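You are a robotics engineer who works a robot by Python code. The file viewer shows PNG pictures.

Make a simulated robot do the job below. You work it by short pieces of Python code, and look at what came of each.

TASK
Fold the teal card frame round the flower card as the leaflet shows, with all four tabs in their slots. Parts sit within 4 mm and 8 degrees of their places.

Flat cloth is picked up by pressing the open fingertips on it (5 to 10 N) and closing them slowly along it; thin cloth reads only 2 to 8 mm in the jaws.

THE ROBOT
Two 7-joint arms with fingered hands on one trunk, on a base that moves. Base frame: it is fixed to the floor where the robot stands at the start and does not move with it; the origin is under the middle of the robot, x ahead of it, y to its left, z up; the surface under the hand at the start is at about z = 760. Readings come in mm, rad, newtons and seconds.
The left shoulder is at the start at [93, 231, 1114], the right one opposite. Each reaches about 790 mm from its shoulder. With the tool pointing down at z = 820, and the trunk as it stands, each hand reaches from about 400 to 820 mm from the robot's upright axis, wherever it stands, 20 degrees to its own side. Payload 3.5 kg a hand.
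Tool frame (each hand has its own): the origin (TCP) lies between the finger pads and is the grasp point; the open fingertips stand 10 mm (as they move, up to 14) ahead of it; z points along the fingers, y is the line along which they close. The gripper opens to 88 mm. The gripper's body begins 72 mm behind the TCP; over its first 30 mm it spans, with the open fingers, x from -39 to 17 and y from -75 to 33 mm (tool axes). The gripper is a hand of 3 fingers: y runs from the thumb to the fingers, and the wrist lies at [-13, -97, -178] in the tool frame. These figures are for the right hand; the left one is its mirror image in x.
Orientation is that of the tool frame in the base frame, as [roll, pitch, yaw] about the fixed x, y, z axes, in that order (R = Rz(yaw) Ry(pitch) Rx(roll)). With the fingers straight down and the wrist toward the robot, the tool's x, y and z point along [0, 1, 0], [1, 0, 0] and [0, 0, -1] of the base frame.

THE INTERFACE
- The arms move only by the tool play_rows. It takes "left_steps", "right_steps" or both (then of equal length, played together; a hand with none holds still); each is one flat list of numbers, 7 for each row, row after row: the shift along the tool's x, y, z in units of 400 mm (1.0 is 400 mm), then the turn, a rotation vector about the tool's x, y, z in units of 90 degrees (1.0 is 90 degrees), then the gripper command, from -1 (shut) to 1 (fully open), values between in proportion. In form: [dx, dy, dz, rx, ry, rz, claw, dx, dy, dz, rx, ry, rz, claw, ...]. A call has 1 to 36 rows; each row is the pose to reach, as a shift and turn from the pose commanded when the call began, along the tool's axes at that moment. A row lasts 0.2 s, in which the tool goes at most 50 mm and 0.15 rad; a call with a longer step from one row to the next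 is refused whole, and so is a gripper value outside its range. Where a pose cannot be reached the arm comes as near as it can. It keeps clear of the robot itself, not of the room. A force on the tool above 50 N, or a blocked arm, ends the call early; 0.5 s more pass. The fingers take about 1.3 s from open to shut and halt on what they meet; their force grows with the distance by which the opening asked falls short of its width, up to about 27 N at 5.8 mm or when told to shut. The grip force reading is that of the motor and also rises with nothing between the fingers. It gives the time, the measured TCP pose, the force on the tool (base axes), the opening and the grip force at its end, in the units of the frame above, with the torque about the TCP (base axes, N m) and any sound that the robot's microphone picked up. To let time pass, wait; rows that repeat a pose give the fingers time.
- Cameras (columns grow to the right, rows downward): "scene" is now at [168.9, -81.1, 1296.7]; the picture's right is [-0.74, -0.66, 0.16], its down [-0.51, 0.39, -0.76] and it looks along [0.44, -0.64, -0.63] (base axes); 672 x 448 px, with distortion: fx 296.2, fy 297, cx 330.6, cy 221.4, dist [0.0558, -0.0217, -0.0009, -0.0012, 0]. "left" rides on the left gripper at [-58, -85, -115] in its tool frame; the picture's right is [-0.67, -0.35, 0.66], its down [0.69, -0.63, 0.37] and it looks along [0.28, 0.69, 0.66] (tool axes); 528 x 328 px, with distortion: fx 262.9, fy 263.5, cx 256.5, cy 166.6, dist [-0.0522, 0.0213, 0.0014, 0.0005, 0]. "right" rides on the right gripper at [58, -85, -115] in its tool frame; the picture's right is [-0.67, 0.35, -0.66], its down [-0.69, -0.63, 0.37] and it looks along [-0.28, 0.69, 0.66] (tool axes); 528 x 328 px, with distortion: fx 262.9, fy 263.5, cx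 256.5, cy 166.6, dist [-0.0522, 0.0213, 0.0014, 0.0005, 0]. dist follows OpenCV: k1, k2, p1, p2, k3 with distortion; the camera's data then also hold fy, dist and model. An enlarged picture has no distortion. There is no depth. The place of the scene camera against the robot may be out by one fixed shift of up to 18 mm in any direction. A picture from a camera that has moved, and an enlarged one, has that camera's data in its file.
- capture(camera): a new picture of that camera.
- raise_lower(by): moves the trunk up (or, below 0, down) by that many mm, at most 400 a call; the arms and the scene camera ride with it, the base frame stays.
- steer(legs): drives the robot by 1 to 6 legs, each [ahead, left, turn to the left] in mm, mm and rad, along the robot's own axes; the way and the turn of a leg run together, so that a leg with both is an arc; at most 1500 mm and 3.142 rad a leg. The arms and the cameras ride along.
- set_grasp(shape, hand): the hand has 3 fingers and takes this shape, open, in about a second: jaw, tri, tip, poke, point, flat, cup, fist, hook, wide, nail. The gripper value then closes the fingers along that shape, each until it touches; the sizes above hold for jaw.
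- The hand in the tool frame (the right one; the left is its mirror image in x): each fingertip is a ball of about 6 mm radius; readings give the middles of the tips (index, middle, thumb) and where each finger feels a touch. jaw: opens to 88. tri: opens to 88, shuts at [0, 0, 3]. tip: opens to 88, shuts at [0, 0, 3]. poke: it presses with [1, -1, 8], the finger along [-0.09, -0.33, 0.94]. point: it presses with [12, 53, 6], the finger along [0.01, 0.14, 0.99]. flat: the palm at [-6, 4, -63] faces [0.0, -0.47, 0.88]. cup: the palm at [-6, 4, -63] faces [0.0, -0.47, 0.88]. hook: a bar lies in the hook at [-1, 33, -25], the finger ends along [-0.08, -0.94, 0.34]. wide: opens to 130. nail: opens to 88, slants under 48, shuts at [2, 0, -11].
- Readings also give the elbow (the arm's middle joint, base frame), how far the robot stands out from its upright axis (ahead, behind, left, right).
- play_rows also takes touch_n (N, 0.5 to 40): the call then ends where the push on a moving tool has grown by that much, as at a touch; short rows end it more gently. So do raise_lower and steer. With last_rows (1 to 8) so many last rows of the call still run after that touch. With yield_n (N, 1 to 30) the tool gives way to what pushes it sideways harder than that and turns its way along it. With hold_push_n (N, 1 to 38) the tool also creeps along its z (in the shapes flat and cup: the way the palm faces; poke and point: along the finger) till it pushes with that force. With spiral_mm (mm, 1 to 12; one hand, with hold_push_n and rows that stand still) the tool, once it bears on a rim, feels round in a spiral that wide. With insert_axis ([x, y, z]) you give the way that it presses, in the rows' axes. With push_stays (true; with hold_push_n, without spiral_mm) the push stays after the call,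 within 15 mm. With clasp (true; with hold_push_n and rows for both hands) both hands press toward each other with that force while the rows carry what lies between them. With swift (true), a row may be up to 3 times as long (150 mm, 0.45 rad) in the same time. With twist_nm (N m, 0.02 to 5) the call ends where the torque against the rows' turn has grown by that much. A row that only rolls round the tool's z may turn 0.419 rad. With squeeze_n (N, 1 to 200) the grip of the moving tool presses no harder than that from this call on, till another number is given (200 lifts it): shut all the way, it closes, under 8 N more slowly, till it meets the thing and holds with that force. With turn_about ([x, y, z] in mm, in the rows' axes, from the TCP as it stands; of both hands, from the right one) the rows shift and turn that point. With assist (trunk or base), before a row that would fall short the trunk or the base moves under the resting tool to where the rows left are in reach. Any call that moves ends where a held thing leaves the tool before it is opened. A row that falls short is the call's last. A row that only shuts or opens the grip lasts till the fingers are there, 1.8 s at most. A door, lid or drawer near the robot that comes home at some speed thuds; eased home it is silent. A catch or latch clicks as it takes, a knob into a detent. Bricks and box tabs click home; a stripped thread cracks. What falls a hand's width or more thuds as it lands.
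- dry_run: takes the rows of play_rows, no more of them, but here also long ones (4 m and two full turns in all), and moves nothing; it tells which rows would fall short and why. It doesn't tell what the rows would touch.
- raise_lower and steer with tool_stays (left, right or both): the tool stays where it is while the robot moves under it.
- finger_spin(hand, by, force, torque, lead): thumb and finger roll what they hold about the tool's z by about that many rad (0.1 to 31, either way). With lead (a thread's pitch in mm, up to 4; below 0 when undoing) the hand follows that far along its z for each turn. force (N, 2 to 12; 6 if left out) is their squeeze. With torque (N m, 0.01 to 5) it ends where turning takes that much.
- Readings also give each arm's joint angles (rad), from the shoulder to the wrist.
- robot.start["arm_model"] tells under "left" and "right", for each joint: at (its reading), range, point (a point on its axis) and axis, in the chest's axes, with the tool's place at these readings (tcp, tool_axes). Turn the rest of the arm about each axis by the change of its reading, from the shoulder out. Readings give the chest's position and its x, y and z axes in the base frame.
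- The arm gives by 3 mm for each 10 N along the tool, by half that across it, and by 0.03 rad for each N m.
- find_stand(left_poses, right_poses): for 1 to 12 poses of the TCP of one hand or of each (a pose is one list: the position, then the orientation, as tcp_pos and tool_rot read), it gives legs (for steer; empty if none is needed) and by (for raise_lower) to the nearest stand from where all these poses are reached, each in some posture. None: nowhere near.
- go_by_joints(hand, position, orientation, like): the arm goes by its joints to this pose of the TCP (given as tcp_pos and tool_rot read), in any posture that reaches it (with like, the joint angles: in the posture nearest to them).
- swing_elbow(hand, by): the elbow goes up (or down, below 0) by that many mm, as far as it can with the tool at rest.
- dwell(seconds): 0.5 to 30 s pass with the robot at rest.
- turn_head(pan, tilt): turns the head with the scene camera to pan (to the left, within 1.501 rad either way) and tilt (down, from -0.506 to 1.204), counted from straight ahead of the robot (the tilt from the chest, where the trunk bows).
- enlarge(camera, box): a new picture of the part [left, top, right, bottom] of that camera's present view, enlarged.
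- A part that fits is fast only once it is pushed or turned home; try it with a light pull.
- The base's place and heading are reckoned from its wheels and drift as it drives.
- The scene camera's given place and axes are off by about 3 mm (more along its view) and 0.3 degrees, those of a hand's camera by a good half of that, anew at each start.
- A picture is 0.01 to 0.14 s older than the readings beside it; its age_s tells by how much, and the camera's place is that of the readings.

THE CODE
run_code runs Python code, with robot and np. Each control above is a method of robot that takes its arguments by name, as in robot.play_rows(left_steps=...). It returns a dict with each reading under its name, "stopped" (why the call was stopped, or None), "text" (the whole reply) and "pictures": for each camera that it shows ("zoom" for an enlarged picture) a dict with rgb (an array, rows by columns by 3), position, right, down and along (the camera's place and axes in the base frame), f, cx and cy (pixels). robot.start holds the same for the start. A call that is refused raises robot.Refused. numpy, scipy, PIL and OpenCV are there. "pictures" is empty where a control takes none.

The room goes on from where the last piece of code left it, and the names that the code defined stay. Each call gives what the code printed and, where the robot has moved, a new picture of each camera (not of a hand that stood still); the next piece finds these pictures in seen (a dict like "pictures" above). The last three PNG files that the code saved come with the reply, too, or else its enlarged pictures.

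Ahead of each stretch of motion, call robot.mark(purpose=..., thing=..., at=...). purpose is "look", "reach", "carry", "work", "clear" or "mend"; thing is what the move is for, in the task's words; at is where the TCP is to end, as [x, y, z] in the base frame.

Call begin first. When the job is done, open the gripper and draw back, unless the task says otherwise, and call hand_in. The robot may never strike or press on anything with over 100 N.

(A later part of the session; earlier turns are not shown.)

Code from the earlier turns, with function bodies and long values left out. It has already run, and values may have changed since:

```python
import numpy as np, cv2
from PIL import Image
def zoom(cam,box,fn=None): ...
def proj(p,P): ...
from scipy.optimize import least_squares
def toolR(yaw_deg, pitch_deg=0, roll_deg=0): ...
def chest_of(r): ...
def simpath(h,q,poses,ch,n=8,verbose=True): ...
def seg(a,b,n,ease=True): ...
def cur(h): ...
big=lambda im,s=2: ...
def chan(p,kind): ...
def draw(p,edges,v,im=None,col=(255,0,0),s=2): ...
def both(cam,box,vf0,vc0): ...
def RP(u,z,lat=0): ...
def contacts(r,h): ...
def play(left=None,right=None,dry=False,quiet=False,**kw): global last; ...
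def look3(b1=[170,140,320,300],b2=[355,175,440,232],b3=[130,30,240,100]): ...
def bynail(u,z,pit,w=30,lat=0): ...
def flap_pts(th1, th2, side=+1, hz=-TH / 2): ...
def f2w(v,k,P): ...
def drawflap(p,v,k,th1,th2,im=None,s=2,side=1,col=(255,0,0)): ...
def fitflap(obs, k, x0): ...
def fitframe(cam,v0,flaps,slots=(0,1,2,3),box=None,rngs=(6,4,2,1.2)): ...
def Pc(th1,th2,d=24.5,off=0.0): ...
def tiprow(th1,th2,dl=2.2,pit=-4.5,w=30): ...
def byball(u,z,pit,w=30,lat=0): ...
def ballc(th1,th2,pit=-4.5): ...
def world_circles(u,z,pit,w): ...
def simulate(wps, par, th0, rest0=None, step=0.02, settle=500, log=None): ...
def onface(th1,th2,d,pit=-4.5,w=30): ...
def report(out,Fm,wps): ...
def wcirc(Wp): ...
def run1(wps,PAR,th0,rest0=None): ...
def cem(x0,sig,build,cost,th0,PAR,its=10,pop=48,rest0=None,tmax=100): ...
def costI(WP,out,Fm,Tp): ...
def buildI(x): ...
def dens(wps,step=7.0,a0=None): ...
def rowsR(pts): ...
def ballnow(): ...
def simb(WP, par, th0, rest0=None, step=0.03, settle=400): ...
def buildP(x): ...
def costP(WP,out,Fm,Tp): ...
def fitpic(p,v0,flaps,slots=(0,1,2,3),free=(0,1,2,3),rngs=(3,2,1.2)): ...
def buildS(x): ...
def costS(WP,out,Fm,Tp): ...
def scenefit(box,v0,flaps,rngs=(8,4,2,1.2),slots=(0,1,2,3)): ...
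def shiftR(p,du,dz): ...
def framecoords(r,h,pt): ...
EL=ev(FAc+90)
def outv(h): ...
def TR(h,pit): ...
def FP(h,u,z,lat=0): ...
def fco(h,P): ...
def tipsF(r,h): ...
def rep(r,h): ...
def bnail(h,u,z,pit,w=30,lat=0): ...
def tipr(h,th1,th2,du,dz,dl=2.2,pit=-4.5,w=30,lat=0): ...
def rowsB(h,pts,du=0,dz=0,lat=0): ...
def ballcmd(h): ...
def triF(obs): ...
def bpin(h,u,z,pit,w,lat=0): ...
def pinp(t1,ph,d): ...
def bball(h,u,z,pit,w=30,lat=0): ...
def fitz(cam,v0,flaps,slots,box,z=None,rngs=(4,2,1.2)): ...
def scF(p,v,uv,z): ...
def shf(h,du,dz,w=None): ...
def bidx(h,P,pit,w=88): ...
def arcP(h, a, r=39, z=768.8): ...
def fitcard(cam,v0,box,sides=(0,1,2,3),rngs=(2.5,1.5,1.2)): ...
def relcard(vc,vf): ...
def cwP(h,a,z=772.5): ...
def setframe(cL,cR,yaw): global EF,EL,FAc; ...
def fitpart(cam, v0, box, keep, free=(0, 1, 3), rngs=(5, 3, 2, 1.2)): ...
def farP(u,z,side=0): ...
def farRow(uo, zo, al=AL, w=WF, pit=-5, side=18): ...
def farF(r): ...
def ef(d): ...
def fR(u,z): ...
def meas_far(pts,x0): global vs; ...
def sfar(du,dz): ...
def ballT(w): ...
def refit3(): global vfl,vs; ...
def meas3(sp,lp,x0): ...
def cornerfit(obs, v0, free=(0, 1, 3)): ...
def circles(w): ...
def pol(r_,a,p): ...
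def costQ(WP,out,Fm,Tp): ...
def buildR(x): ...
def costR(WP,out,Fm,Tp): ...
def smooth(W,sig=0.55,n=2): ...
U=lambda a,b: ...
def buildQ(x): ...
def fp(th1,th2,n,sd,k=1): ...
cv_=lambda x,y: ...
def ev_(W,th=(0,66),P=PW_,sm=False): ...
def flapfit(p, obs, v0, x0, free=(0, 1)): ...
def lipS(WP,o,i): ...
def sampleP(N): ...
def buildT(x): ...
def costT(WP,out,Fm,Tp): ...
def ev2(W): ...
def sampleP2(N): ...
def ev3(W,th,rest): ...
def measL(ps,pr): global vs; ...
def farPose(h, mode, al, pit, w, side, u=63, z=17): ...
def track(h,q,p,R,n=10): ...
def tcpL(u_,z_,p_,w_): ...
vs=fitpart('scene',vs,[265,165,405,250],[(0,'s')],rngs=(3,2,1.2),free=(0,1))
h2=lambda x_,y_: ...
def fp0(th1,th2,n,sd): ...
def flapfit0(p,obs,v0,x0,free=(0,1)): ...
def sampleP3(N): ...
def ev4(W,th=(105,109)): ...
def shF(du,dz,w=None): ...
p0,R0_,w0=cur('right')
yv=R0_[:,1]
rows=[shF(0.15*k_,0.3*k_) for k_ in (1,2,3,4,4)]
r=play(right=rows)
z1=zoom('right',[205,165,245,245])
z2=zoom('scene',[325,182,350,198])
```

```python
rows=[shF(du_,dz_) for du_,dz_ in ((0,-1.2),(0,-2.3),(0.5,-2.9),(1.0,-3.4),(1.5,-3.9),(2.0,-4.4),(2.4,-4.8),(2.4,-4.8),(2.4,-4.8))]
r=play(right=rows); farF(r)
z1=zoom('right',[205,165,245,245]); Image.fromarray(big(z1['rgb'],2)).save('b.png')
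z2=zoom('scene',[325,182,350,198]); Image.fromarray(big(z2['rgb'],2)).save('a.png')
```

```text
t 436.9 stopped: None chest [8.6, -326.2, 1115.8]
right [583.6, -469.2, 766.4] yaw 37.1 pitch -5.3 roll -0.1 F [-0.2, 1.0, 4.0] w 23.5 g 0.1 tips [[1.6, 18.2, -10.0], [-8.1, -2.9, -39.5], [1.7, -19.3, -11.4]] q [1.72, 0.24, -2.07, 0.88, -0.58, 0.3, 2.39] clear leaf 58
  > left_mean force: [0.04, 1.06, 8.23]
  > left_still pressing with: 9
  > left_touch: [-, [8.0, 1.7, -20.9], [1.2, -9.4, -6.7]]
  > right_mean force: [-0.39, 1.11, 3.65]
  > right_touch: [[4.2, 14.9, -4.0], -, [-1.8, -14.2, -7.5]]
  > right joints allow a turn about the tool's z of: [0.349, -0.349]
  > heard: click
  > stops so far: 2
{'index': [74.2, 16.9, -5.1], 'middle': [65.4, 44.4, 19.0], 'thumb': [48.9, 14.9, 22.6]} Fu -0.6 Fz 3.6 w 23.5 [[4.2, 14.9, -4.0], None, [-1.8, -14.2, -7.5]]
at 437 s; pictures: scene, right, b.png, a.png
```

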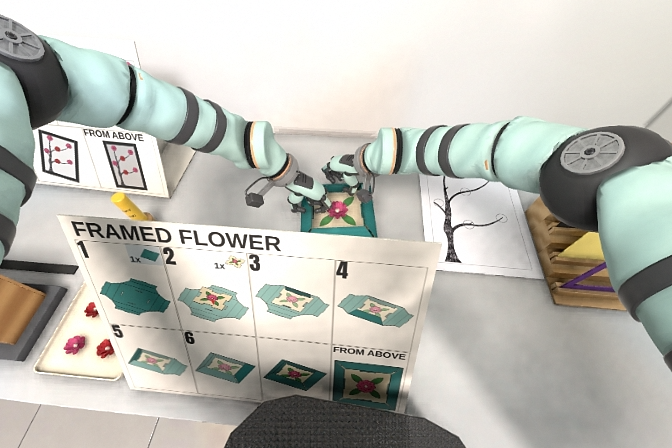

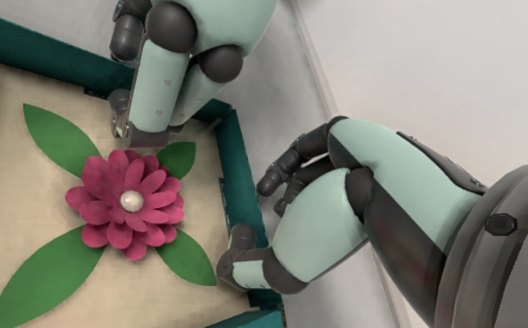

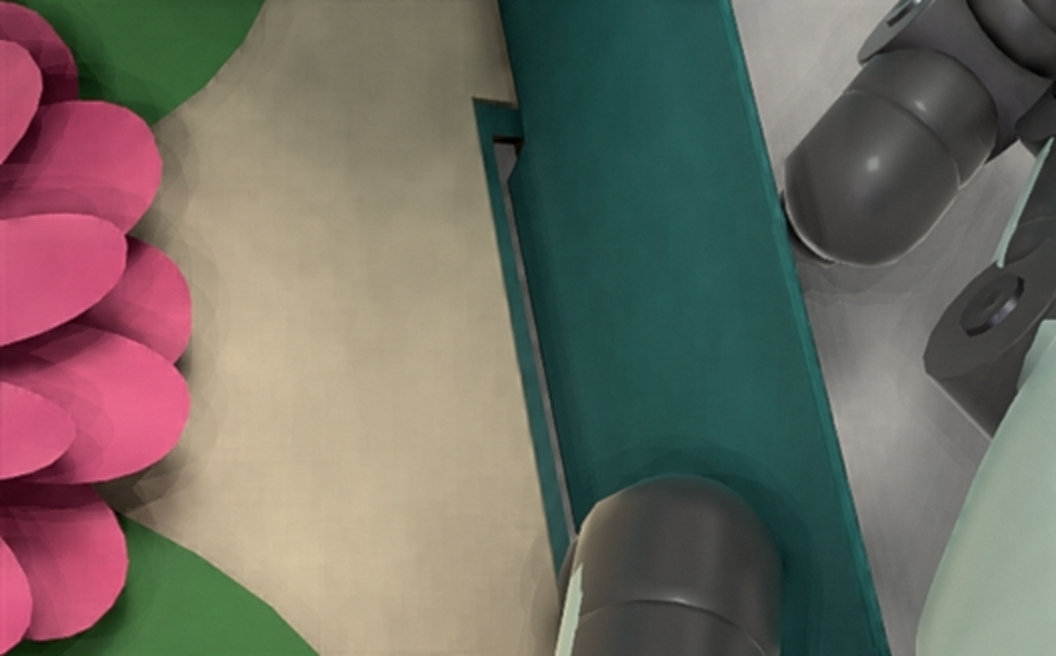

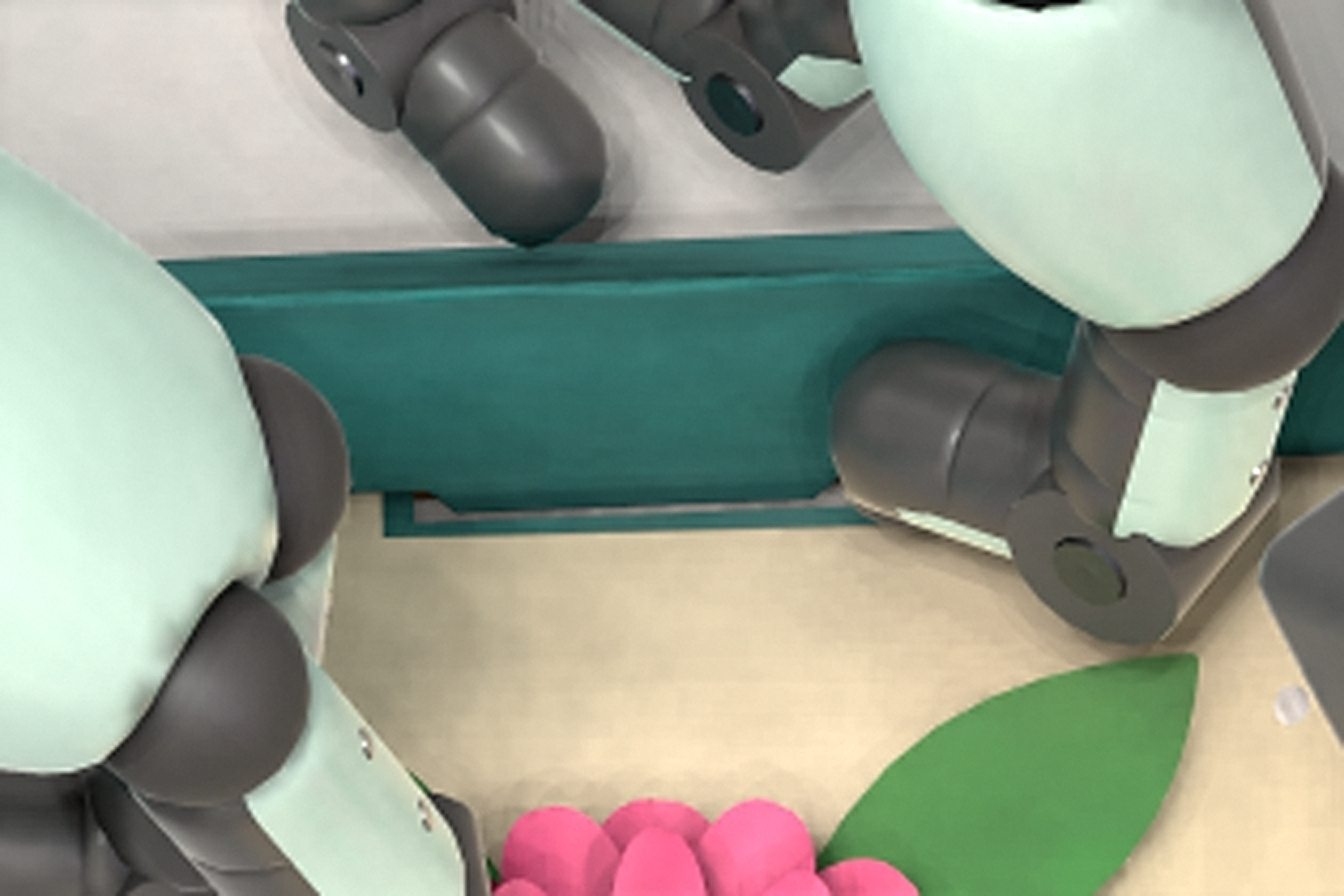

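```python
rows=[shF(du_,dz_) for du_,dz_ in ((-0.2,-1.2),(-0.4,-2.2),(-0.4,-2.2),(-0.4,-2.2))]
robot.mark(purpose='work',thing='far tab of the teal card frame: press it home',at=rows[-1][0].round(1).tolist())
r=play(right=rows); farF(r)
rows=[shF(0,dz_,w_) for dz_,w_ in ((2,23.2),(4.5,23.2),(8,26.5),(14,30),(22,34),(32,38),(42,42))]
robot.mark(purpose='clear',thing='far wall of the teal card frame',at=rows[-1][0].round(1).tolist())
r=play(right=rows); farF(r)
z1=zoom('right',[165,150,265,270]); Image.fromarray(big(z1['rgb'],2)).save('b.png')
z2=zoom('scene',[325,182,350,198]); Image.fromarray(big(z2['rgb'],2)).save('a.png')
```

```text
t 437.8 stopped: None chest [6.8, -325.1, 1115.7]
right [583.3, -469.2, 765.8] yaw 36.9 pitch -5.6 roll 0.0 F [1.9, 0.4, 8.9] w 24.3 g 0.0 tips [[1.0, 17.8, -11.0], [-8.1, -2.9, -39.5], [2.0, -17.8, -11.8]] q [1.72, 0.24, -2.06, 0.88, -0.57, 0.29, 2.39] clear leaf 56
  > left_mean force: [0.28, 0.03, 8.61]
  > left_still pressing with: 9
  > left_touch: [-, [8.2, 2.2, -20.6], [1.8, -10.7, -4.2]]
  > right_mean force: [0.86, -0.21, 8.03]
  > right_touch: [[4.4, 15.0, -4.4], -, [-2.3, -12.9, -6.9]]
  > right joints allow a turn about the tool's z of: [0.349, -0.349]
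  > stops so far: 2
{'index': [74.0, 17.4, -4.2], 'middle': [64.9, 43.7, 19.2], 'thumb': [49.3, 14.7, 21.3]} Fu 0.9 Fz 8.0 w 24.3 [[4.4, 15.0, -4.4], None, [-2.3, -12.9, -6.9]]
t 439.7 stopped: None chest [8.7, -326.4, 1114.7]
right [581.1, -470.3, 805.0] yaw 37.2 pitch -5.4 roll -0.3 F [0.8, 0.0, 0.8] w 43.0 g 0.1 tips [[0.8, 27.1, -9.7], [-8.1, -2.9, -39.5], [0.9, -27.7, -11.9]] q [1.84, 0.3, -2.11, 1.01, -0.55, 0.28, 2.46] clear leaf 77
  > left_still pressing with: 9
  > left_touch: [-, [7.8, 1.6, -20.9], [0.9, -10.8, -5.7]]
  > right joints allow a turn about the tool's z of: [0.349, -0.524]
  > stops so far: 2
{'index': [78.4, 56.1, -9.6], 'middle': [63.0, 83.0, 20.4], 'thumb': [41.5, 53.2, 30.9]} Fu 0.8 Fz 0.8 w 43.0 None
at 440 s; pictures: scene, right, b.png, a.png
```

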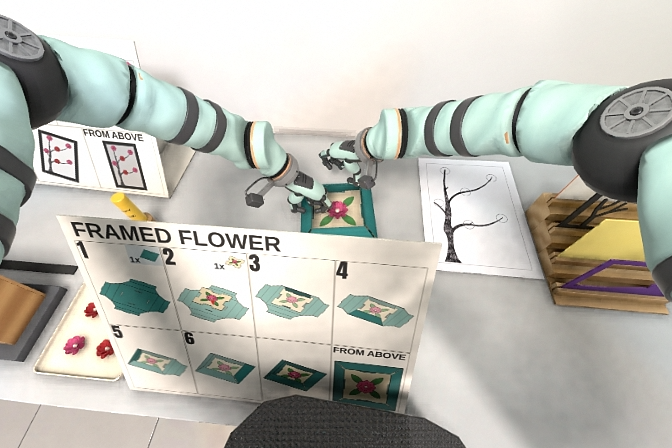

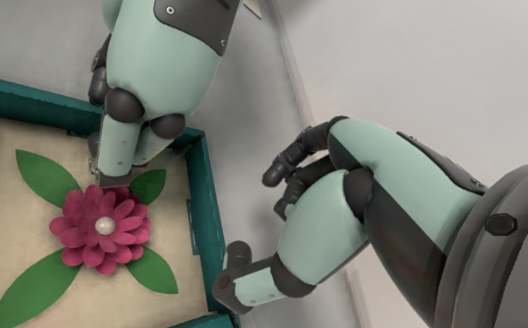

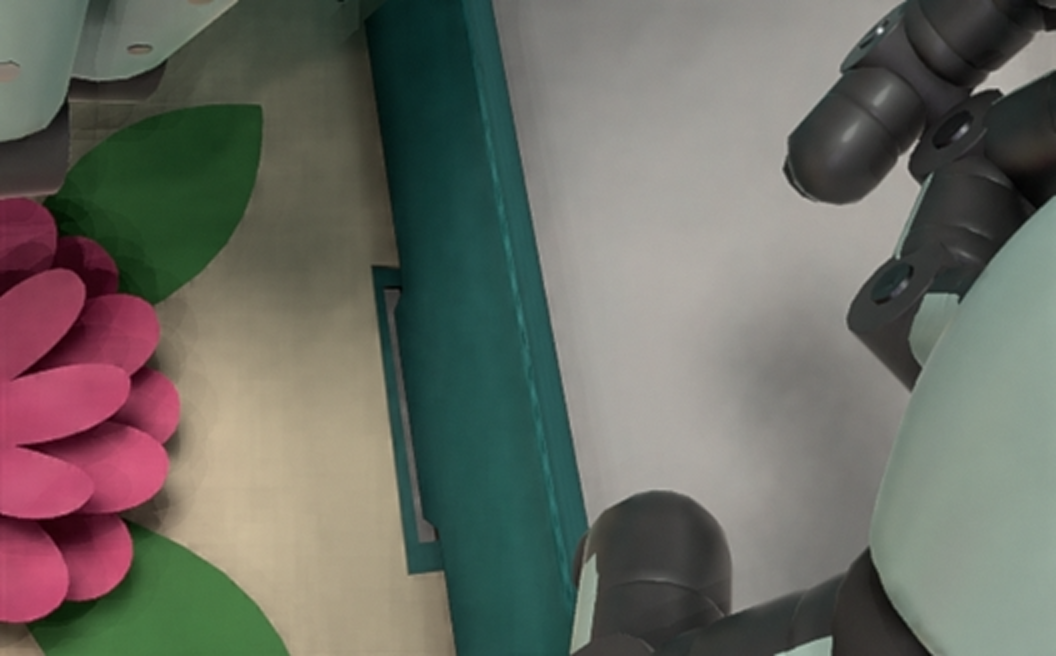

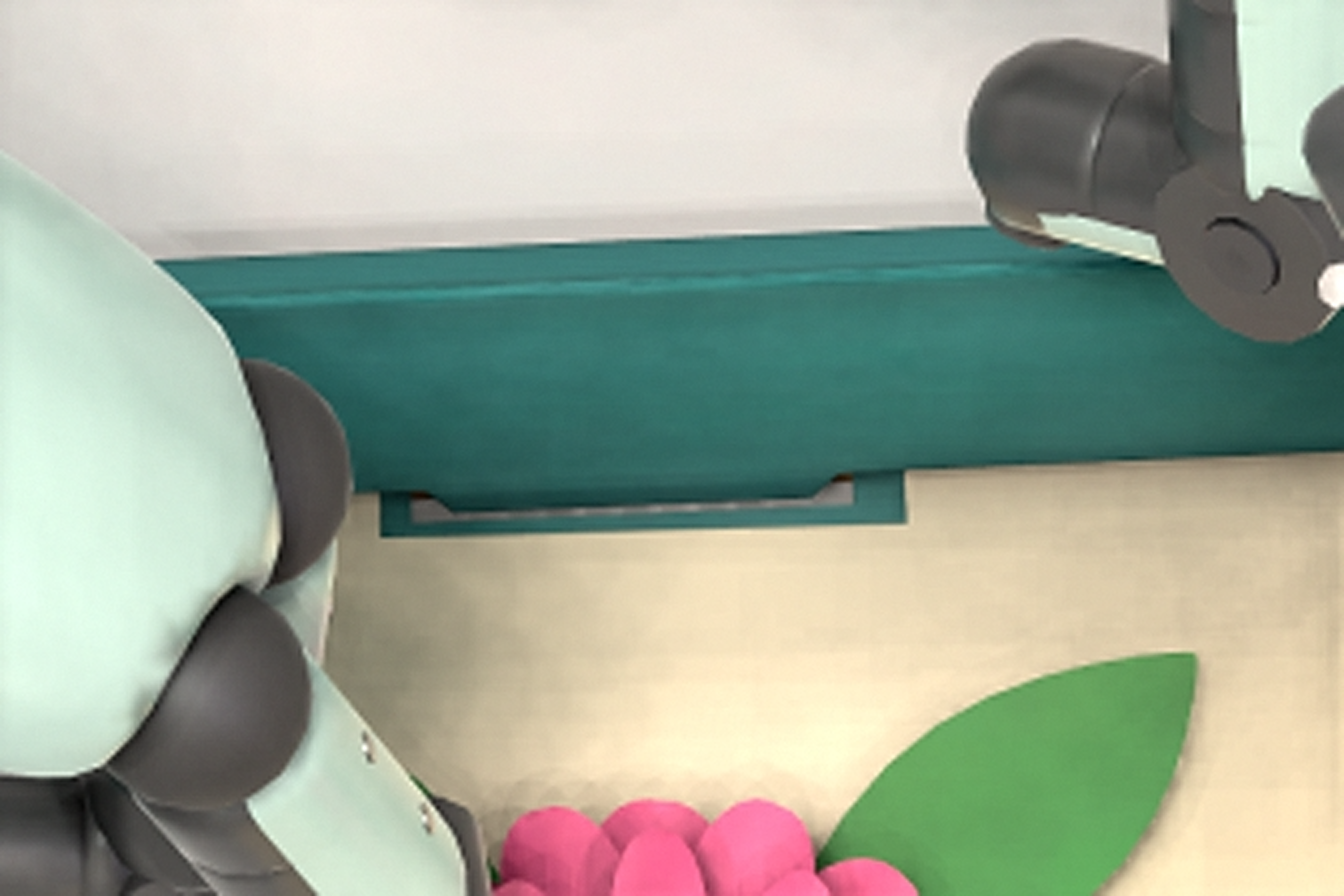

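```python
ch=chest_of(r); qL=np.array(r['left_joint angles']); qR=np.array(r['right_joint angles'])
pL,RL,wL=cur('left'); pR,RR,wR_=cur('right')
endL=(pL+50*EL+np.array([0,0,115.]),TR('left',6),88); endR=(np.array([545.,-555,875]),toolR(70,4),88)
upL=[(pL+np.array([0,0,d_]),RL,w_) for d_,w_ in ((1.5,17.5),(4,17.5),(9,17.5),(18,17.5),(30,21),(44,30))]
rowsL=upL+seg(upL[-1],endL,6)
rowsR_=[(pR,RR,wR_)]*2+seg((pR,RR,wR_),endR,10)
simpath('left',qL,[(a_[0],a_[1]) for a_ in rowsL[3::2]+[rowsL[-1]]],ch,n=3); simpath('right',qR,[(a_[0],a_[1]) for a_ in rowsR_[3::2]],ch,n=3)
play(left=rowsL,right=rowsR_,dry=True)
```

```text
left [ 531. -389.  779.] True clear 74 minq6 0.46 [ 1.85  0.8  -2.25  1.47 -0.4   0.47  1.68]
   left [ 531. -389.  805.] True clear 82 minq6 0.48 [ 1.92  0.82 -2.27  1.51 -0.4   0.49  1.7 ]
   left [ 534. -374.  825.] True clear 93 minq6 0.5 [ 1.97  0.88 -2.29  1.56 -0.42  0.52  1.69]
   left [ 537. -354.  855.] True clear 102 minq6 0.54 [ 2.04  0.96 -2.32  1.61 -0.44  0.58  1.67]
   left [ 540. -339.  876.] True clear 104 minq6 0.6 [ 2.09  1.02 -2.34  1.64 -0.46  0.63  1.66]
   left [ 540. -339.  876.] True clear 104 minq6 0.63 [ 2.09  1.02 -2.34  1.64 -0.46  0.63  1.66]
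   right [ 577. -481.  816.] True clear 80 minq6 0.32 [ 1.81  0.34 -2.03  0.98 -0.6   0.42  2.29]
   right [ 568. -501.  832.] True clear 93 minq6 0.48 [ 1.81  0.4  -1.97  0.96 -0.64  0.6   2.09]
   right [ 559. -523.  849.] True clear 109 minq6 0.67 [ 1.81  0.44 -1.93  0.92 -0.68  0.81  1.87]
   right [ 551. -542.  865.] True clear 124 minq6 0.87 [ 1.82  0.46 -1.92  0.88 -0.72  0.99  1.68]
   right [ 545. -555.  875.] True clear 132 minq6 1.03 [ 1.83  0.46 -1.92  0.84 -0.74  1.12  1.56]
every row is in reach
left fingertips at the last pose, as now bent (base frame): [[534.0, -355.0, 884.0], [547.0, -342.0, 917.0], [540.0, -325.0, 889.0]]
right fingertips at the last pose, as now bent (base frame): [[554.0, -529.0, 882.0], [552.0, -558.0, 914.0], [536.0, -581.0, 887.0]]
at 440 s; pictures: scene
```

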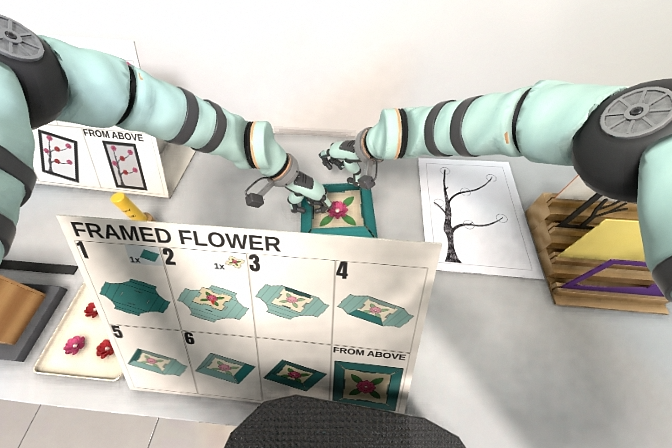

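```python
robot.mark(purpose='clear',thing='the folded teal card frame',at=endL[0].round(1).tolist())
r=play(left=rowsL,right=rowsR_)
pzs=zoom('scene',[290,170,395,245]); Image.fromarray(big(pzs['rgb'],2)).save('a.png')
```

```text
t 443.3 stopped: None chest [10.3, -325.6, 1115.9]
left [538.9, -338.8, 874.5] yaw -100.7 pitch 5.9 roll -0.1 F [0.5, -0.3, 0.4] w 82.1 g 0.1 tips [[0.0, 49.1, 1.3], [8.3, -3.1, -39.4], [1.0, -51.1, 1.5]] q [2.09, 1.04, -2.32, 1.66, -0.5, 0.63, 1.69] clear leaf 101
right [546.0, -556.4, 873.5] yaw 70.0 pitch 4.0 roll -0.1 F [0.0, -0.2, -1.0] w 77.6 g 0.0 tips [[0.5, 50.4, 1.5], [-8.1, -2.9, -39.5], [0.3, -50.1, 1.1]] q [1.84, 0.48, -1.93, 0.87, -0.74, 1.09, 1.58] clear leaf 138
  > left joints allow a turn about the tool's z of: [5.585, -0.349]
  > right joints allow a turn about the tool's z of: [0.873, -0.175]
  > stops so far: 2
at 444 s; pictures: scene, right, left, a.png
```

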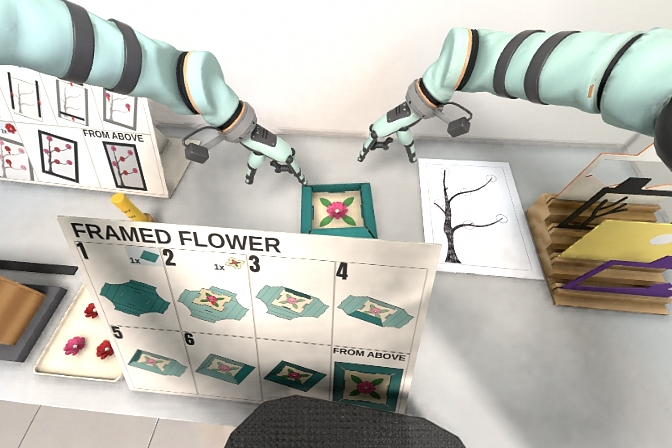

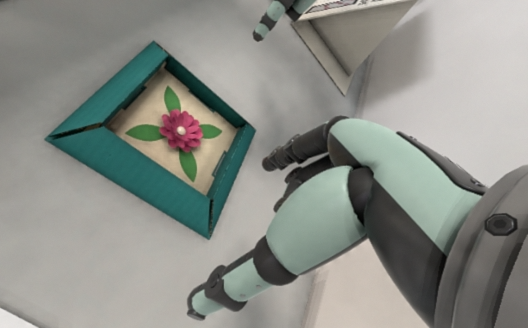

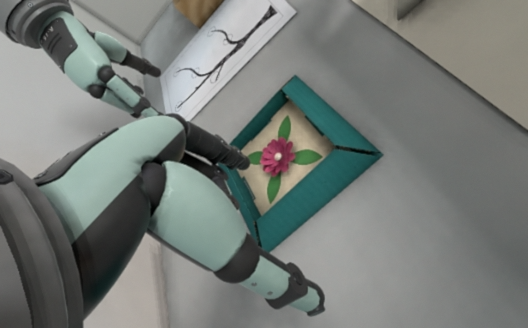

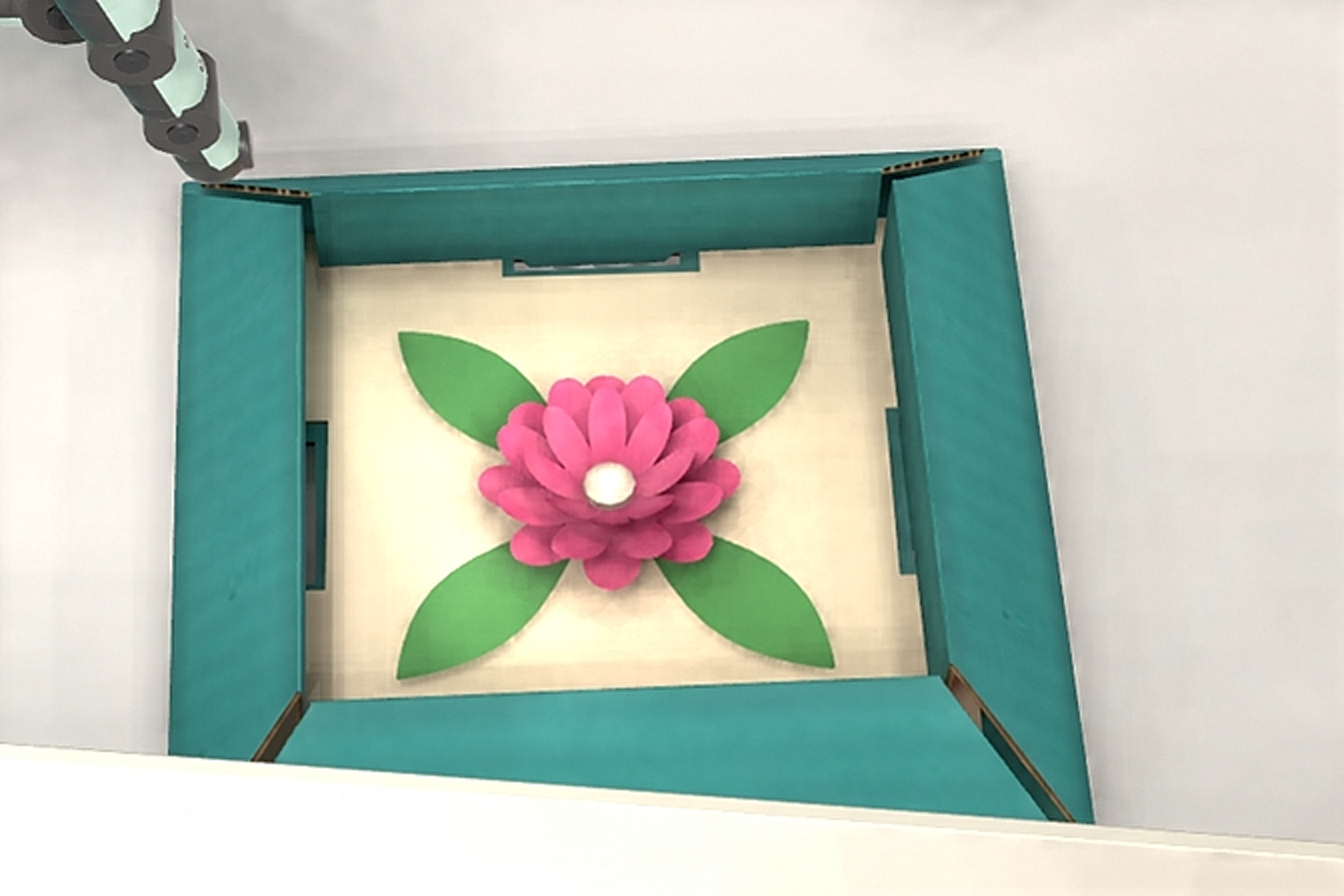

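```python
for _ in range(2):
    q=robot.dwell(seconds=30); print(q['clock'],[l for l in q['text'].split('\n') if 'heard' in l])
def tile(ps): 
    ims=[cv2.resize(p['rgb'],(660,420)) for p in ps]; return np.vstack([np.hstack(ims[:2]),np.hstack(ims[2:])])
Image.fromarray(tile([zoom('scene',[325,182,352,200]),zoom('right',[100,65,170,120]),zoom('right',[170,75,230,125]),zoom('left',[235,85,305,140])])).save('b.png')
Image.fromarray(tile([zoom('left',[290,95,360,160]),zoom('scene',[303,205,321,225]),zoom('scene',[354,203,372,223]),zoom('right',[40,30,270,245])])).save('c.png')
pzs=zoom('scene',[290,170,395,245]); Image.fromarray(big(pzs['rgb'],2)).save('a.png')
```

```text
475.8 []
506.1 []
at 511 s; pictures: scene, b.png, c.png, a.png
```

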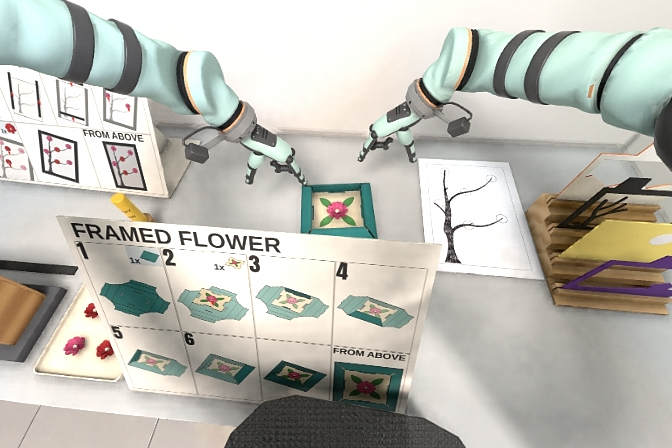

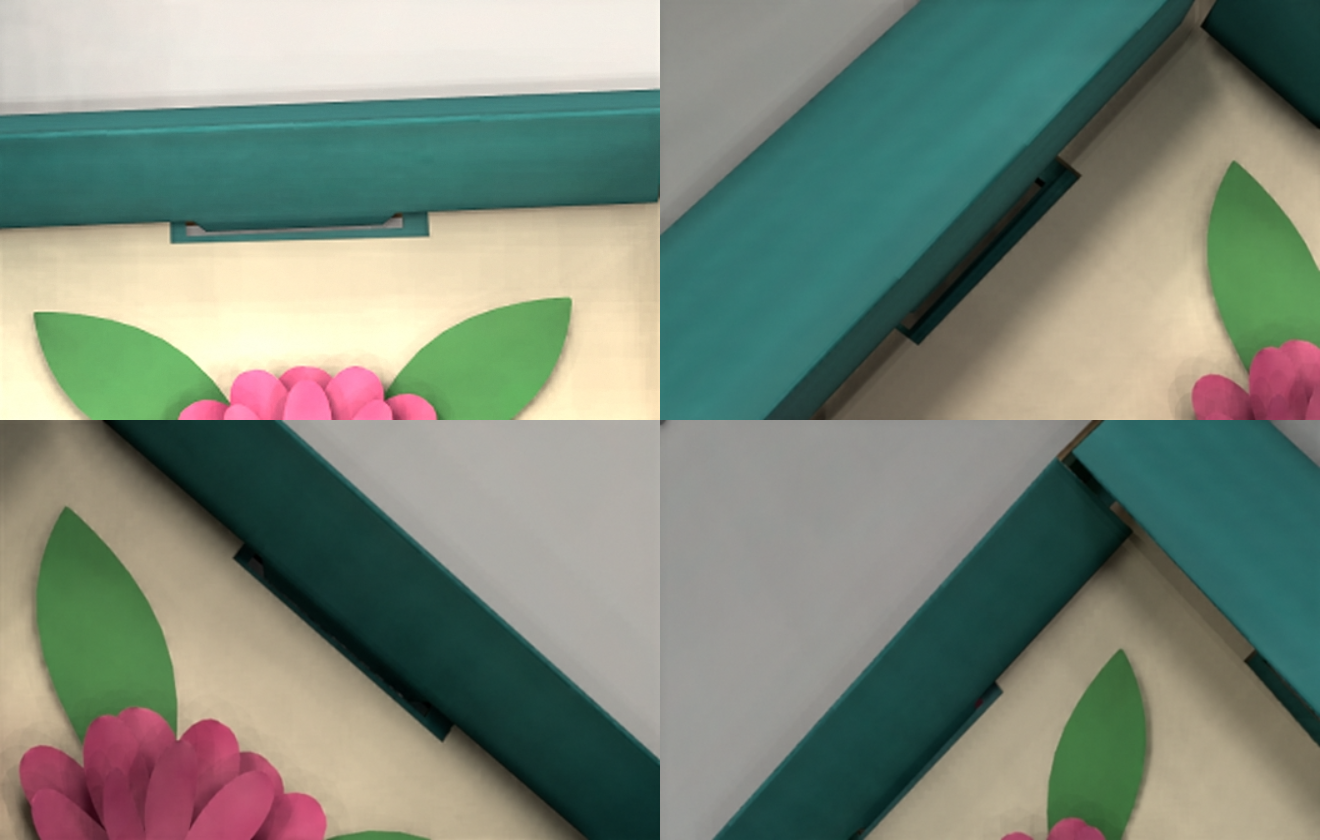

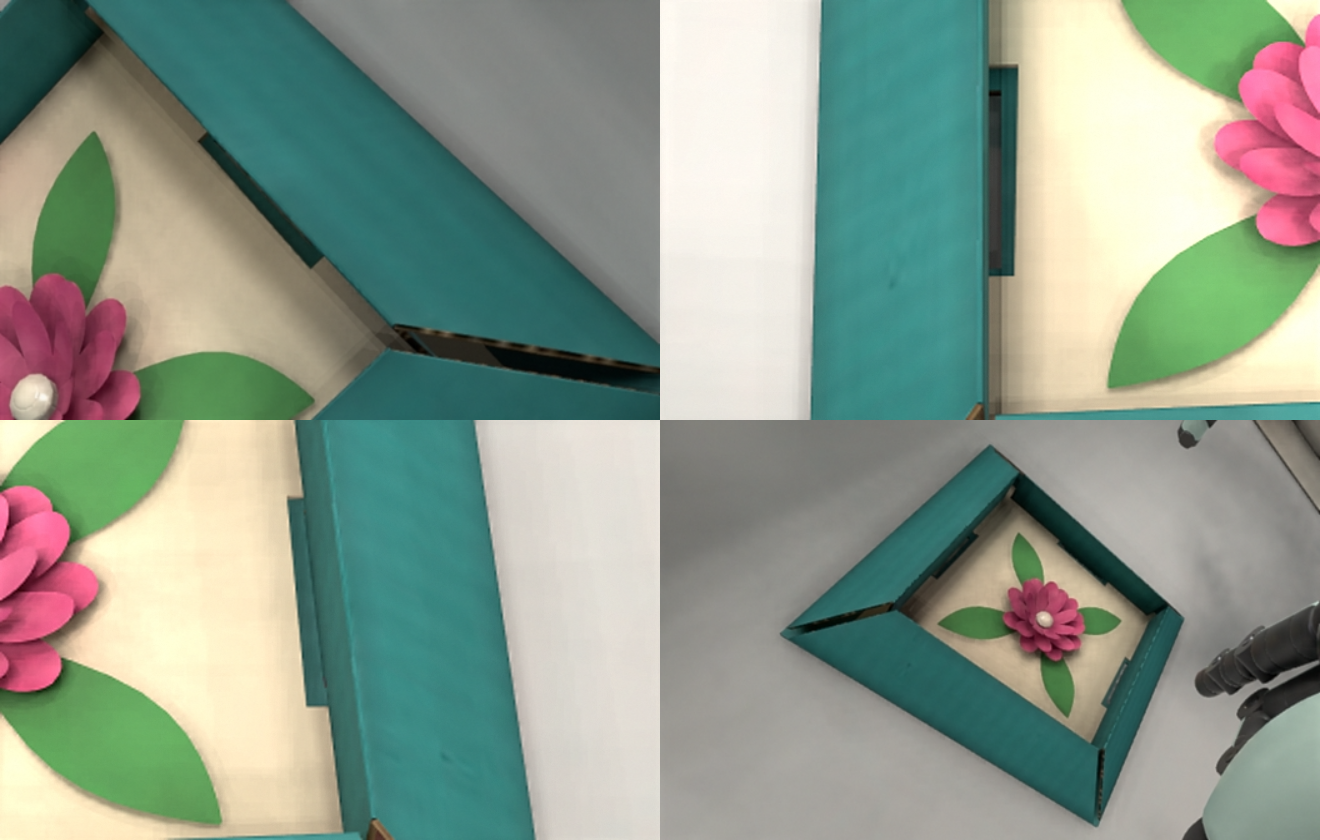

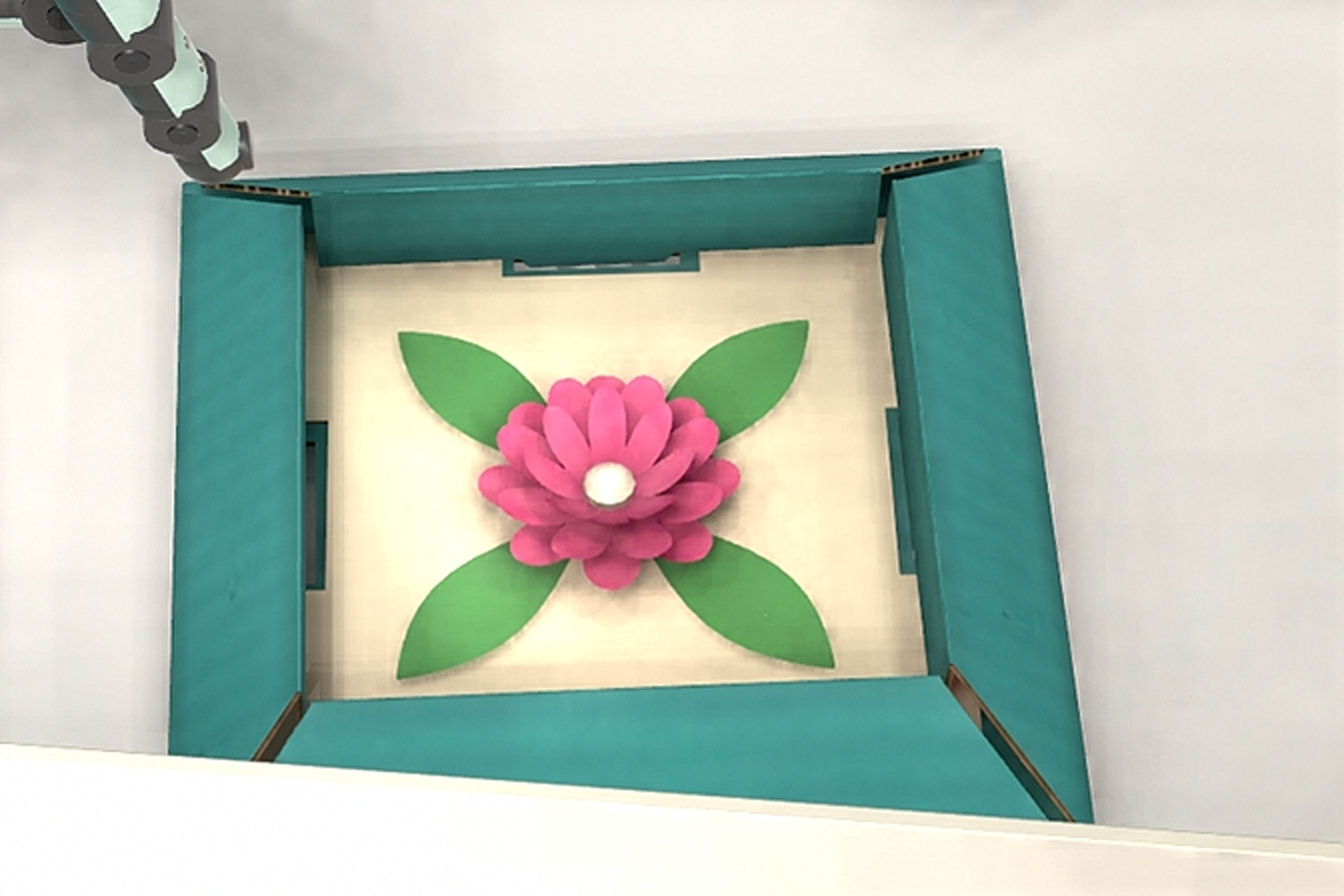

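```python
v=cornerfit([(pzs,(80,80,0),h2(184,183)),(pzs,(80,-80,0),h2(1001,149)),(pzs,(57.68,16.07,0),h2(514,262)),(pzs,(57.68,-16.07,0),h2(680,254))],vs)
vcs=cornerfit([(pzs,(52.05,18.95,1),h2(502,276)),(pzs,(52.05,-18.95,1),h2(699,270)),(pzs,(18.95,52.05,1),h2(327,422)),(pzs,(-18.95,52.05,1),h2(325,589)),(pzs,(18.95,-52.05,1),h2(886,408)),(pzs,(-18.95,-52.05,1),h2(901,574))],v)
relcard(vcs,v)
for k,obs in ((0,[('g2+',(313,197)),('g2-',(881,174)),('t+',(529,269))]),(1,[('h2+',(301,692)),('h2-',(301,206))]),(2,[('h2+',(941,676)),('h2-',(312,702))]),(3,[('g2-',(946,668)),('g2+',(891,181))])):
    def res(x): return np.concatenate([proj(pzs,f2w(v,k,flap_pts(x[0],134,-1)[n]))-np.array(h2(*uv)) for n,uv in obs])
    s=least_squares(res,[134.]); print('wall',k,'angle %.1f'%s.x[0],'res px',np.abs(s.fun).max().round(1))
z=zoom('scene',[90,215,440,420],'a.png')
```

```text
[ 518.4 -456.5  761.5  -11.7    0.     0. ] [-0.1  0.3  0.1  0.3 -0.1 -0.4  0.1 -0.2]
[ 518.8 -456.3  761.5  -12.6    0.     0. ] [ 0.   0.2  0.3  0.3 -0.2 -0.2 -0.4  0.2  0.1 -0.5  0.1 -0. ]
card offset in frame [0.4 0.2] yaw -0.9
wall 0 angle 134.7 res px 2.1
wall 1 angle 138.6 res px 3.0
wall 2 angle 140.5 res px 1.9
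wall 3 angle 136.8 res px 2.6
at 513 s; pictures: a.png
```

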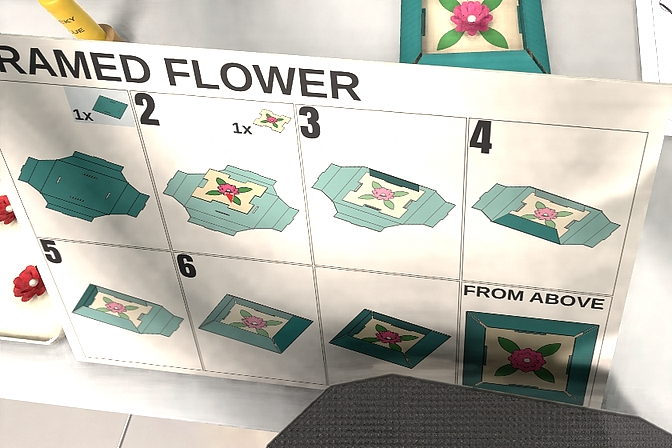

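Request:
hand_in()

```text
Handed in.
```

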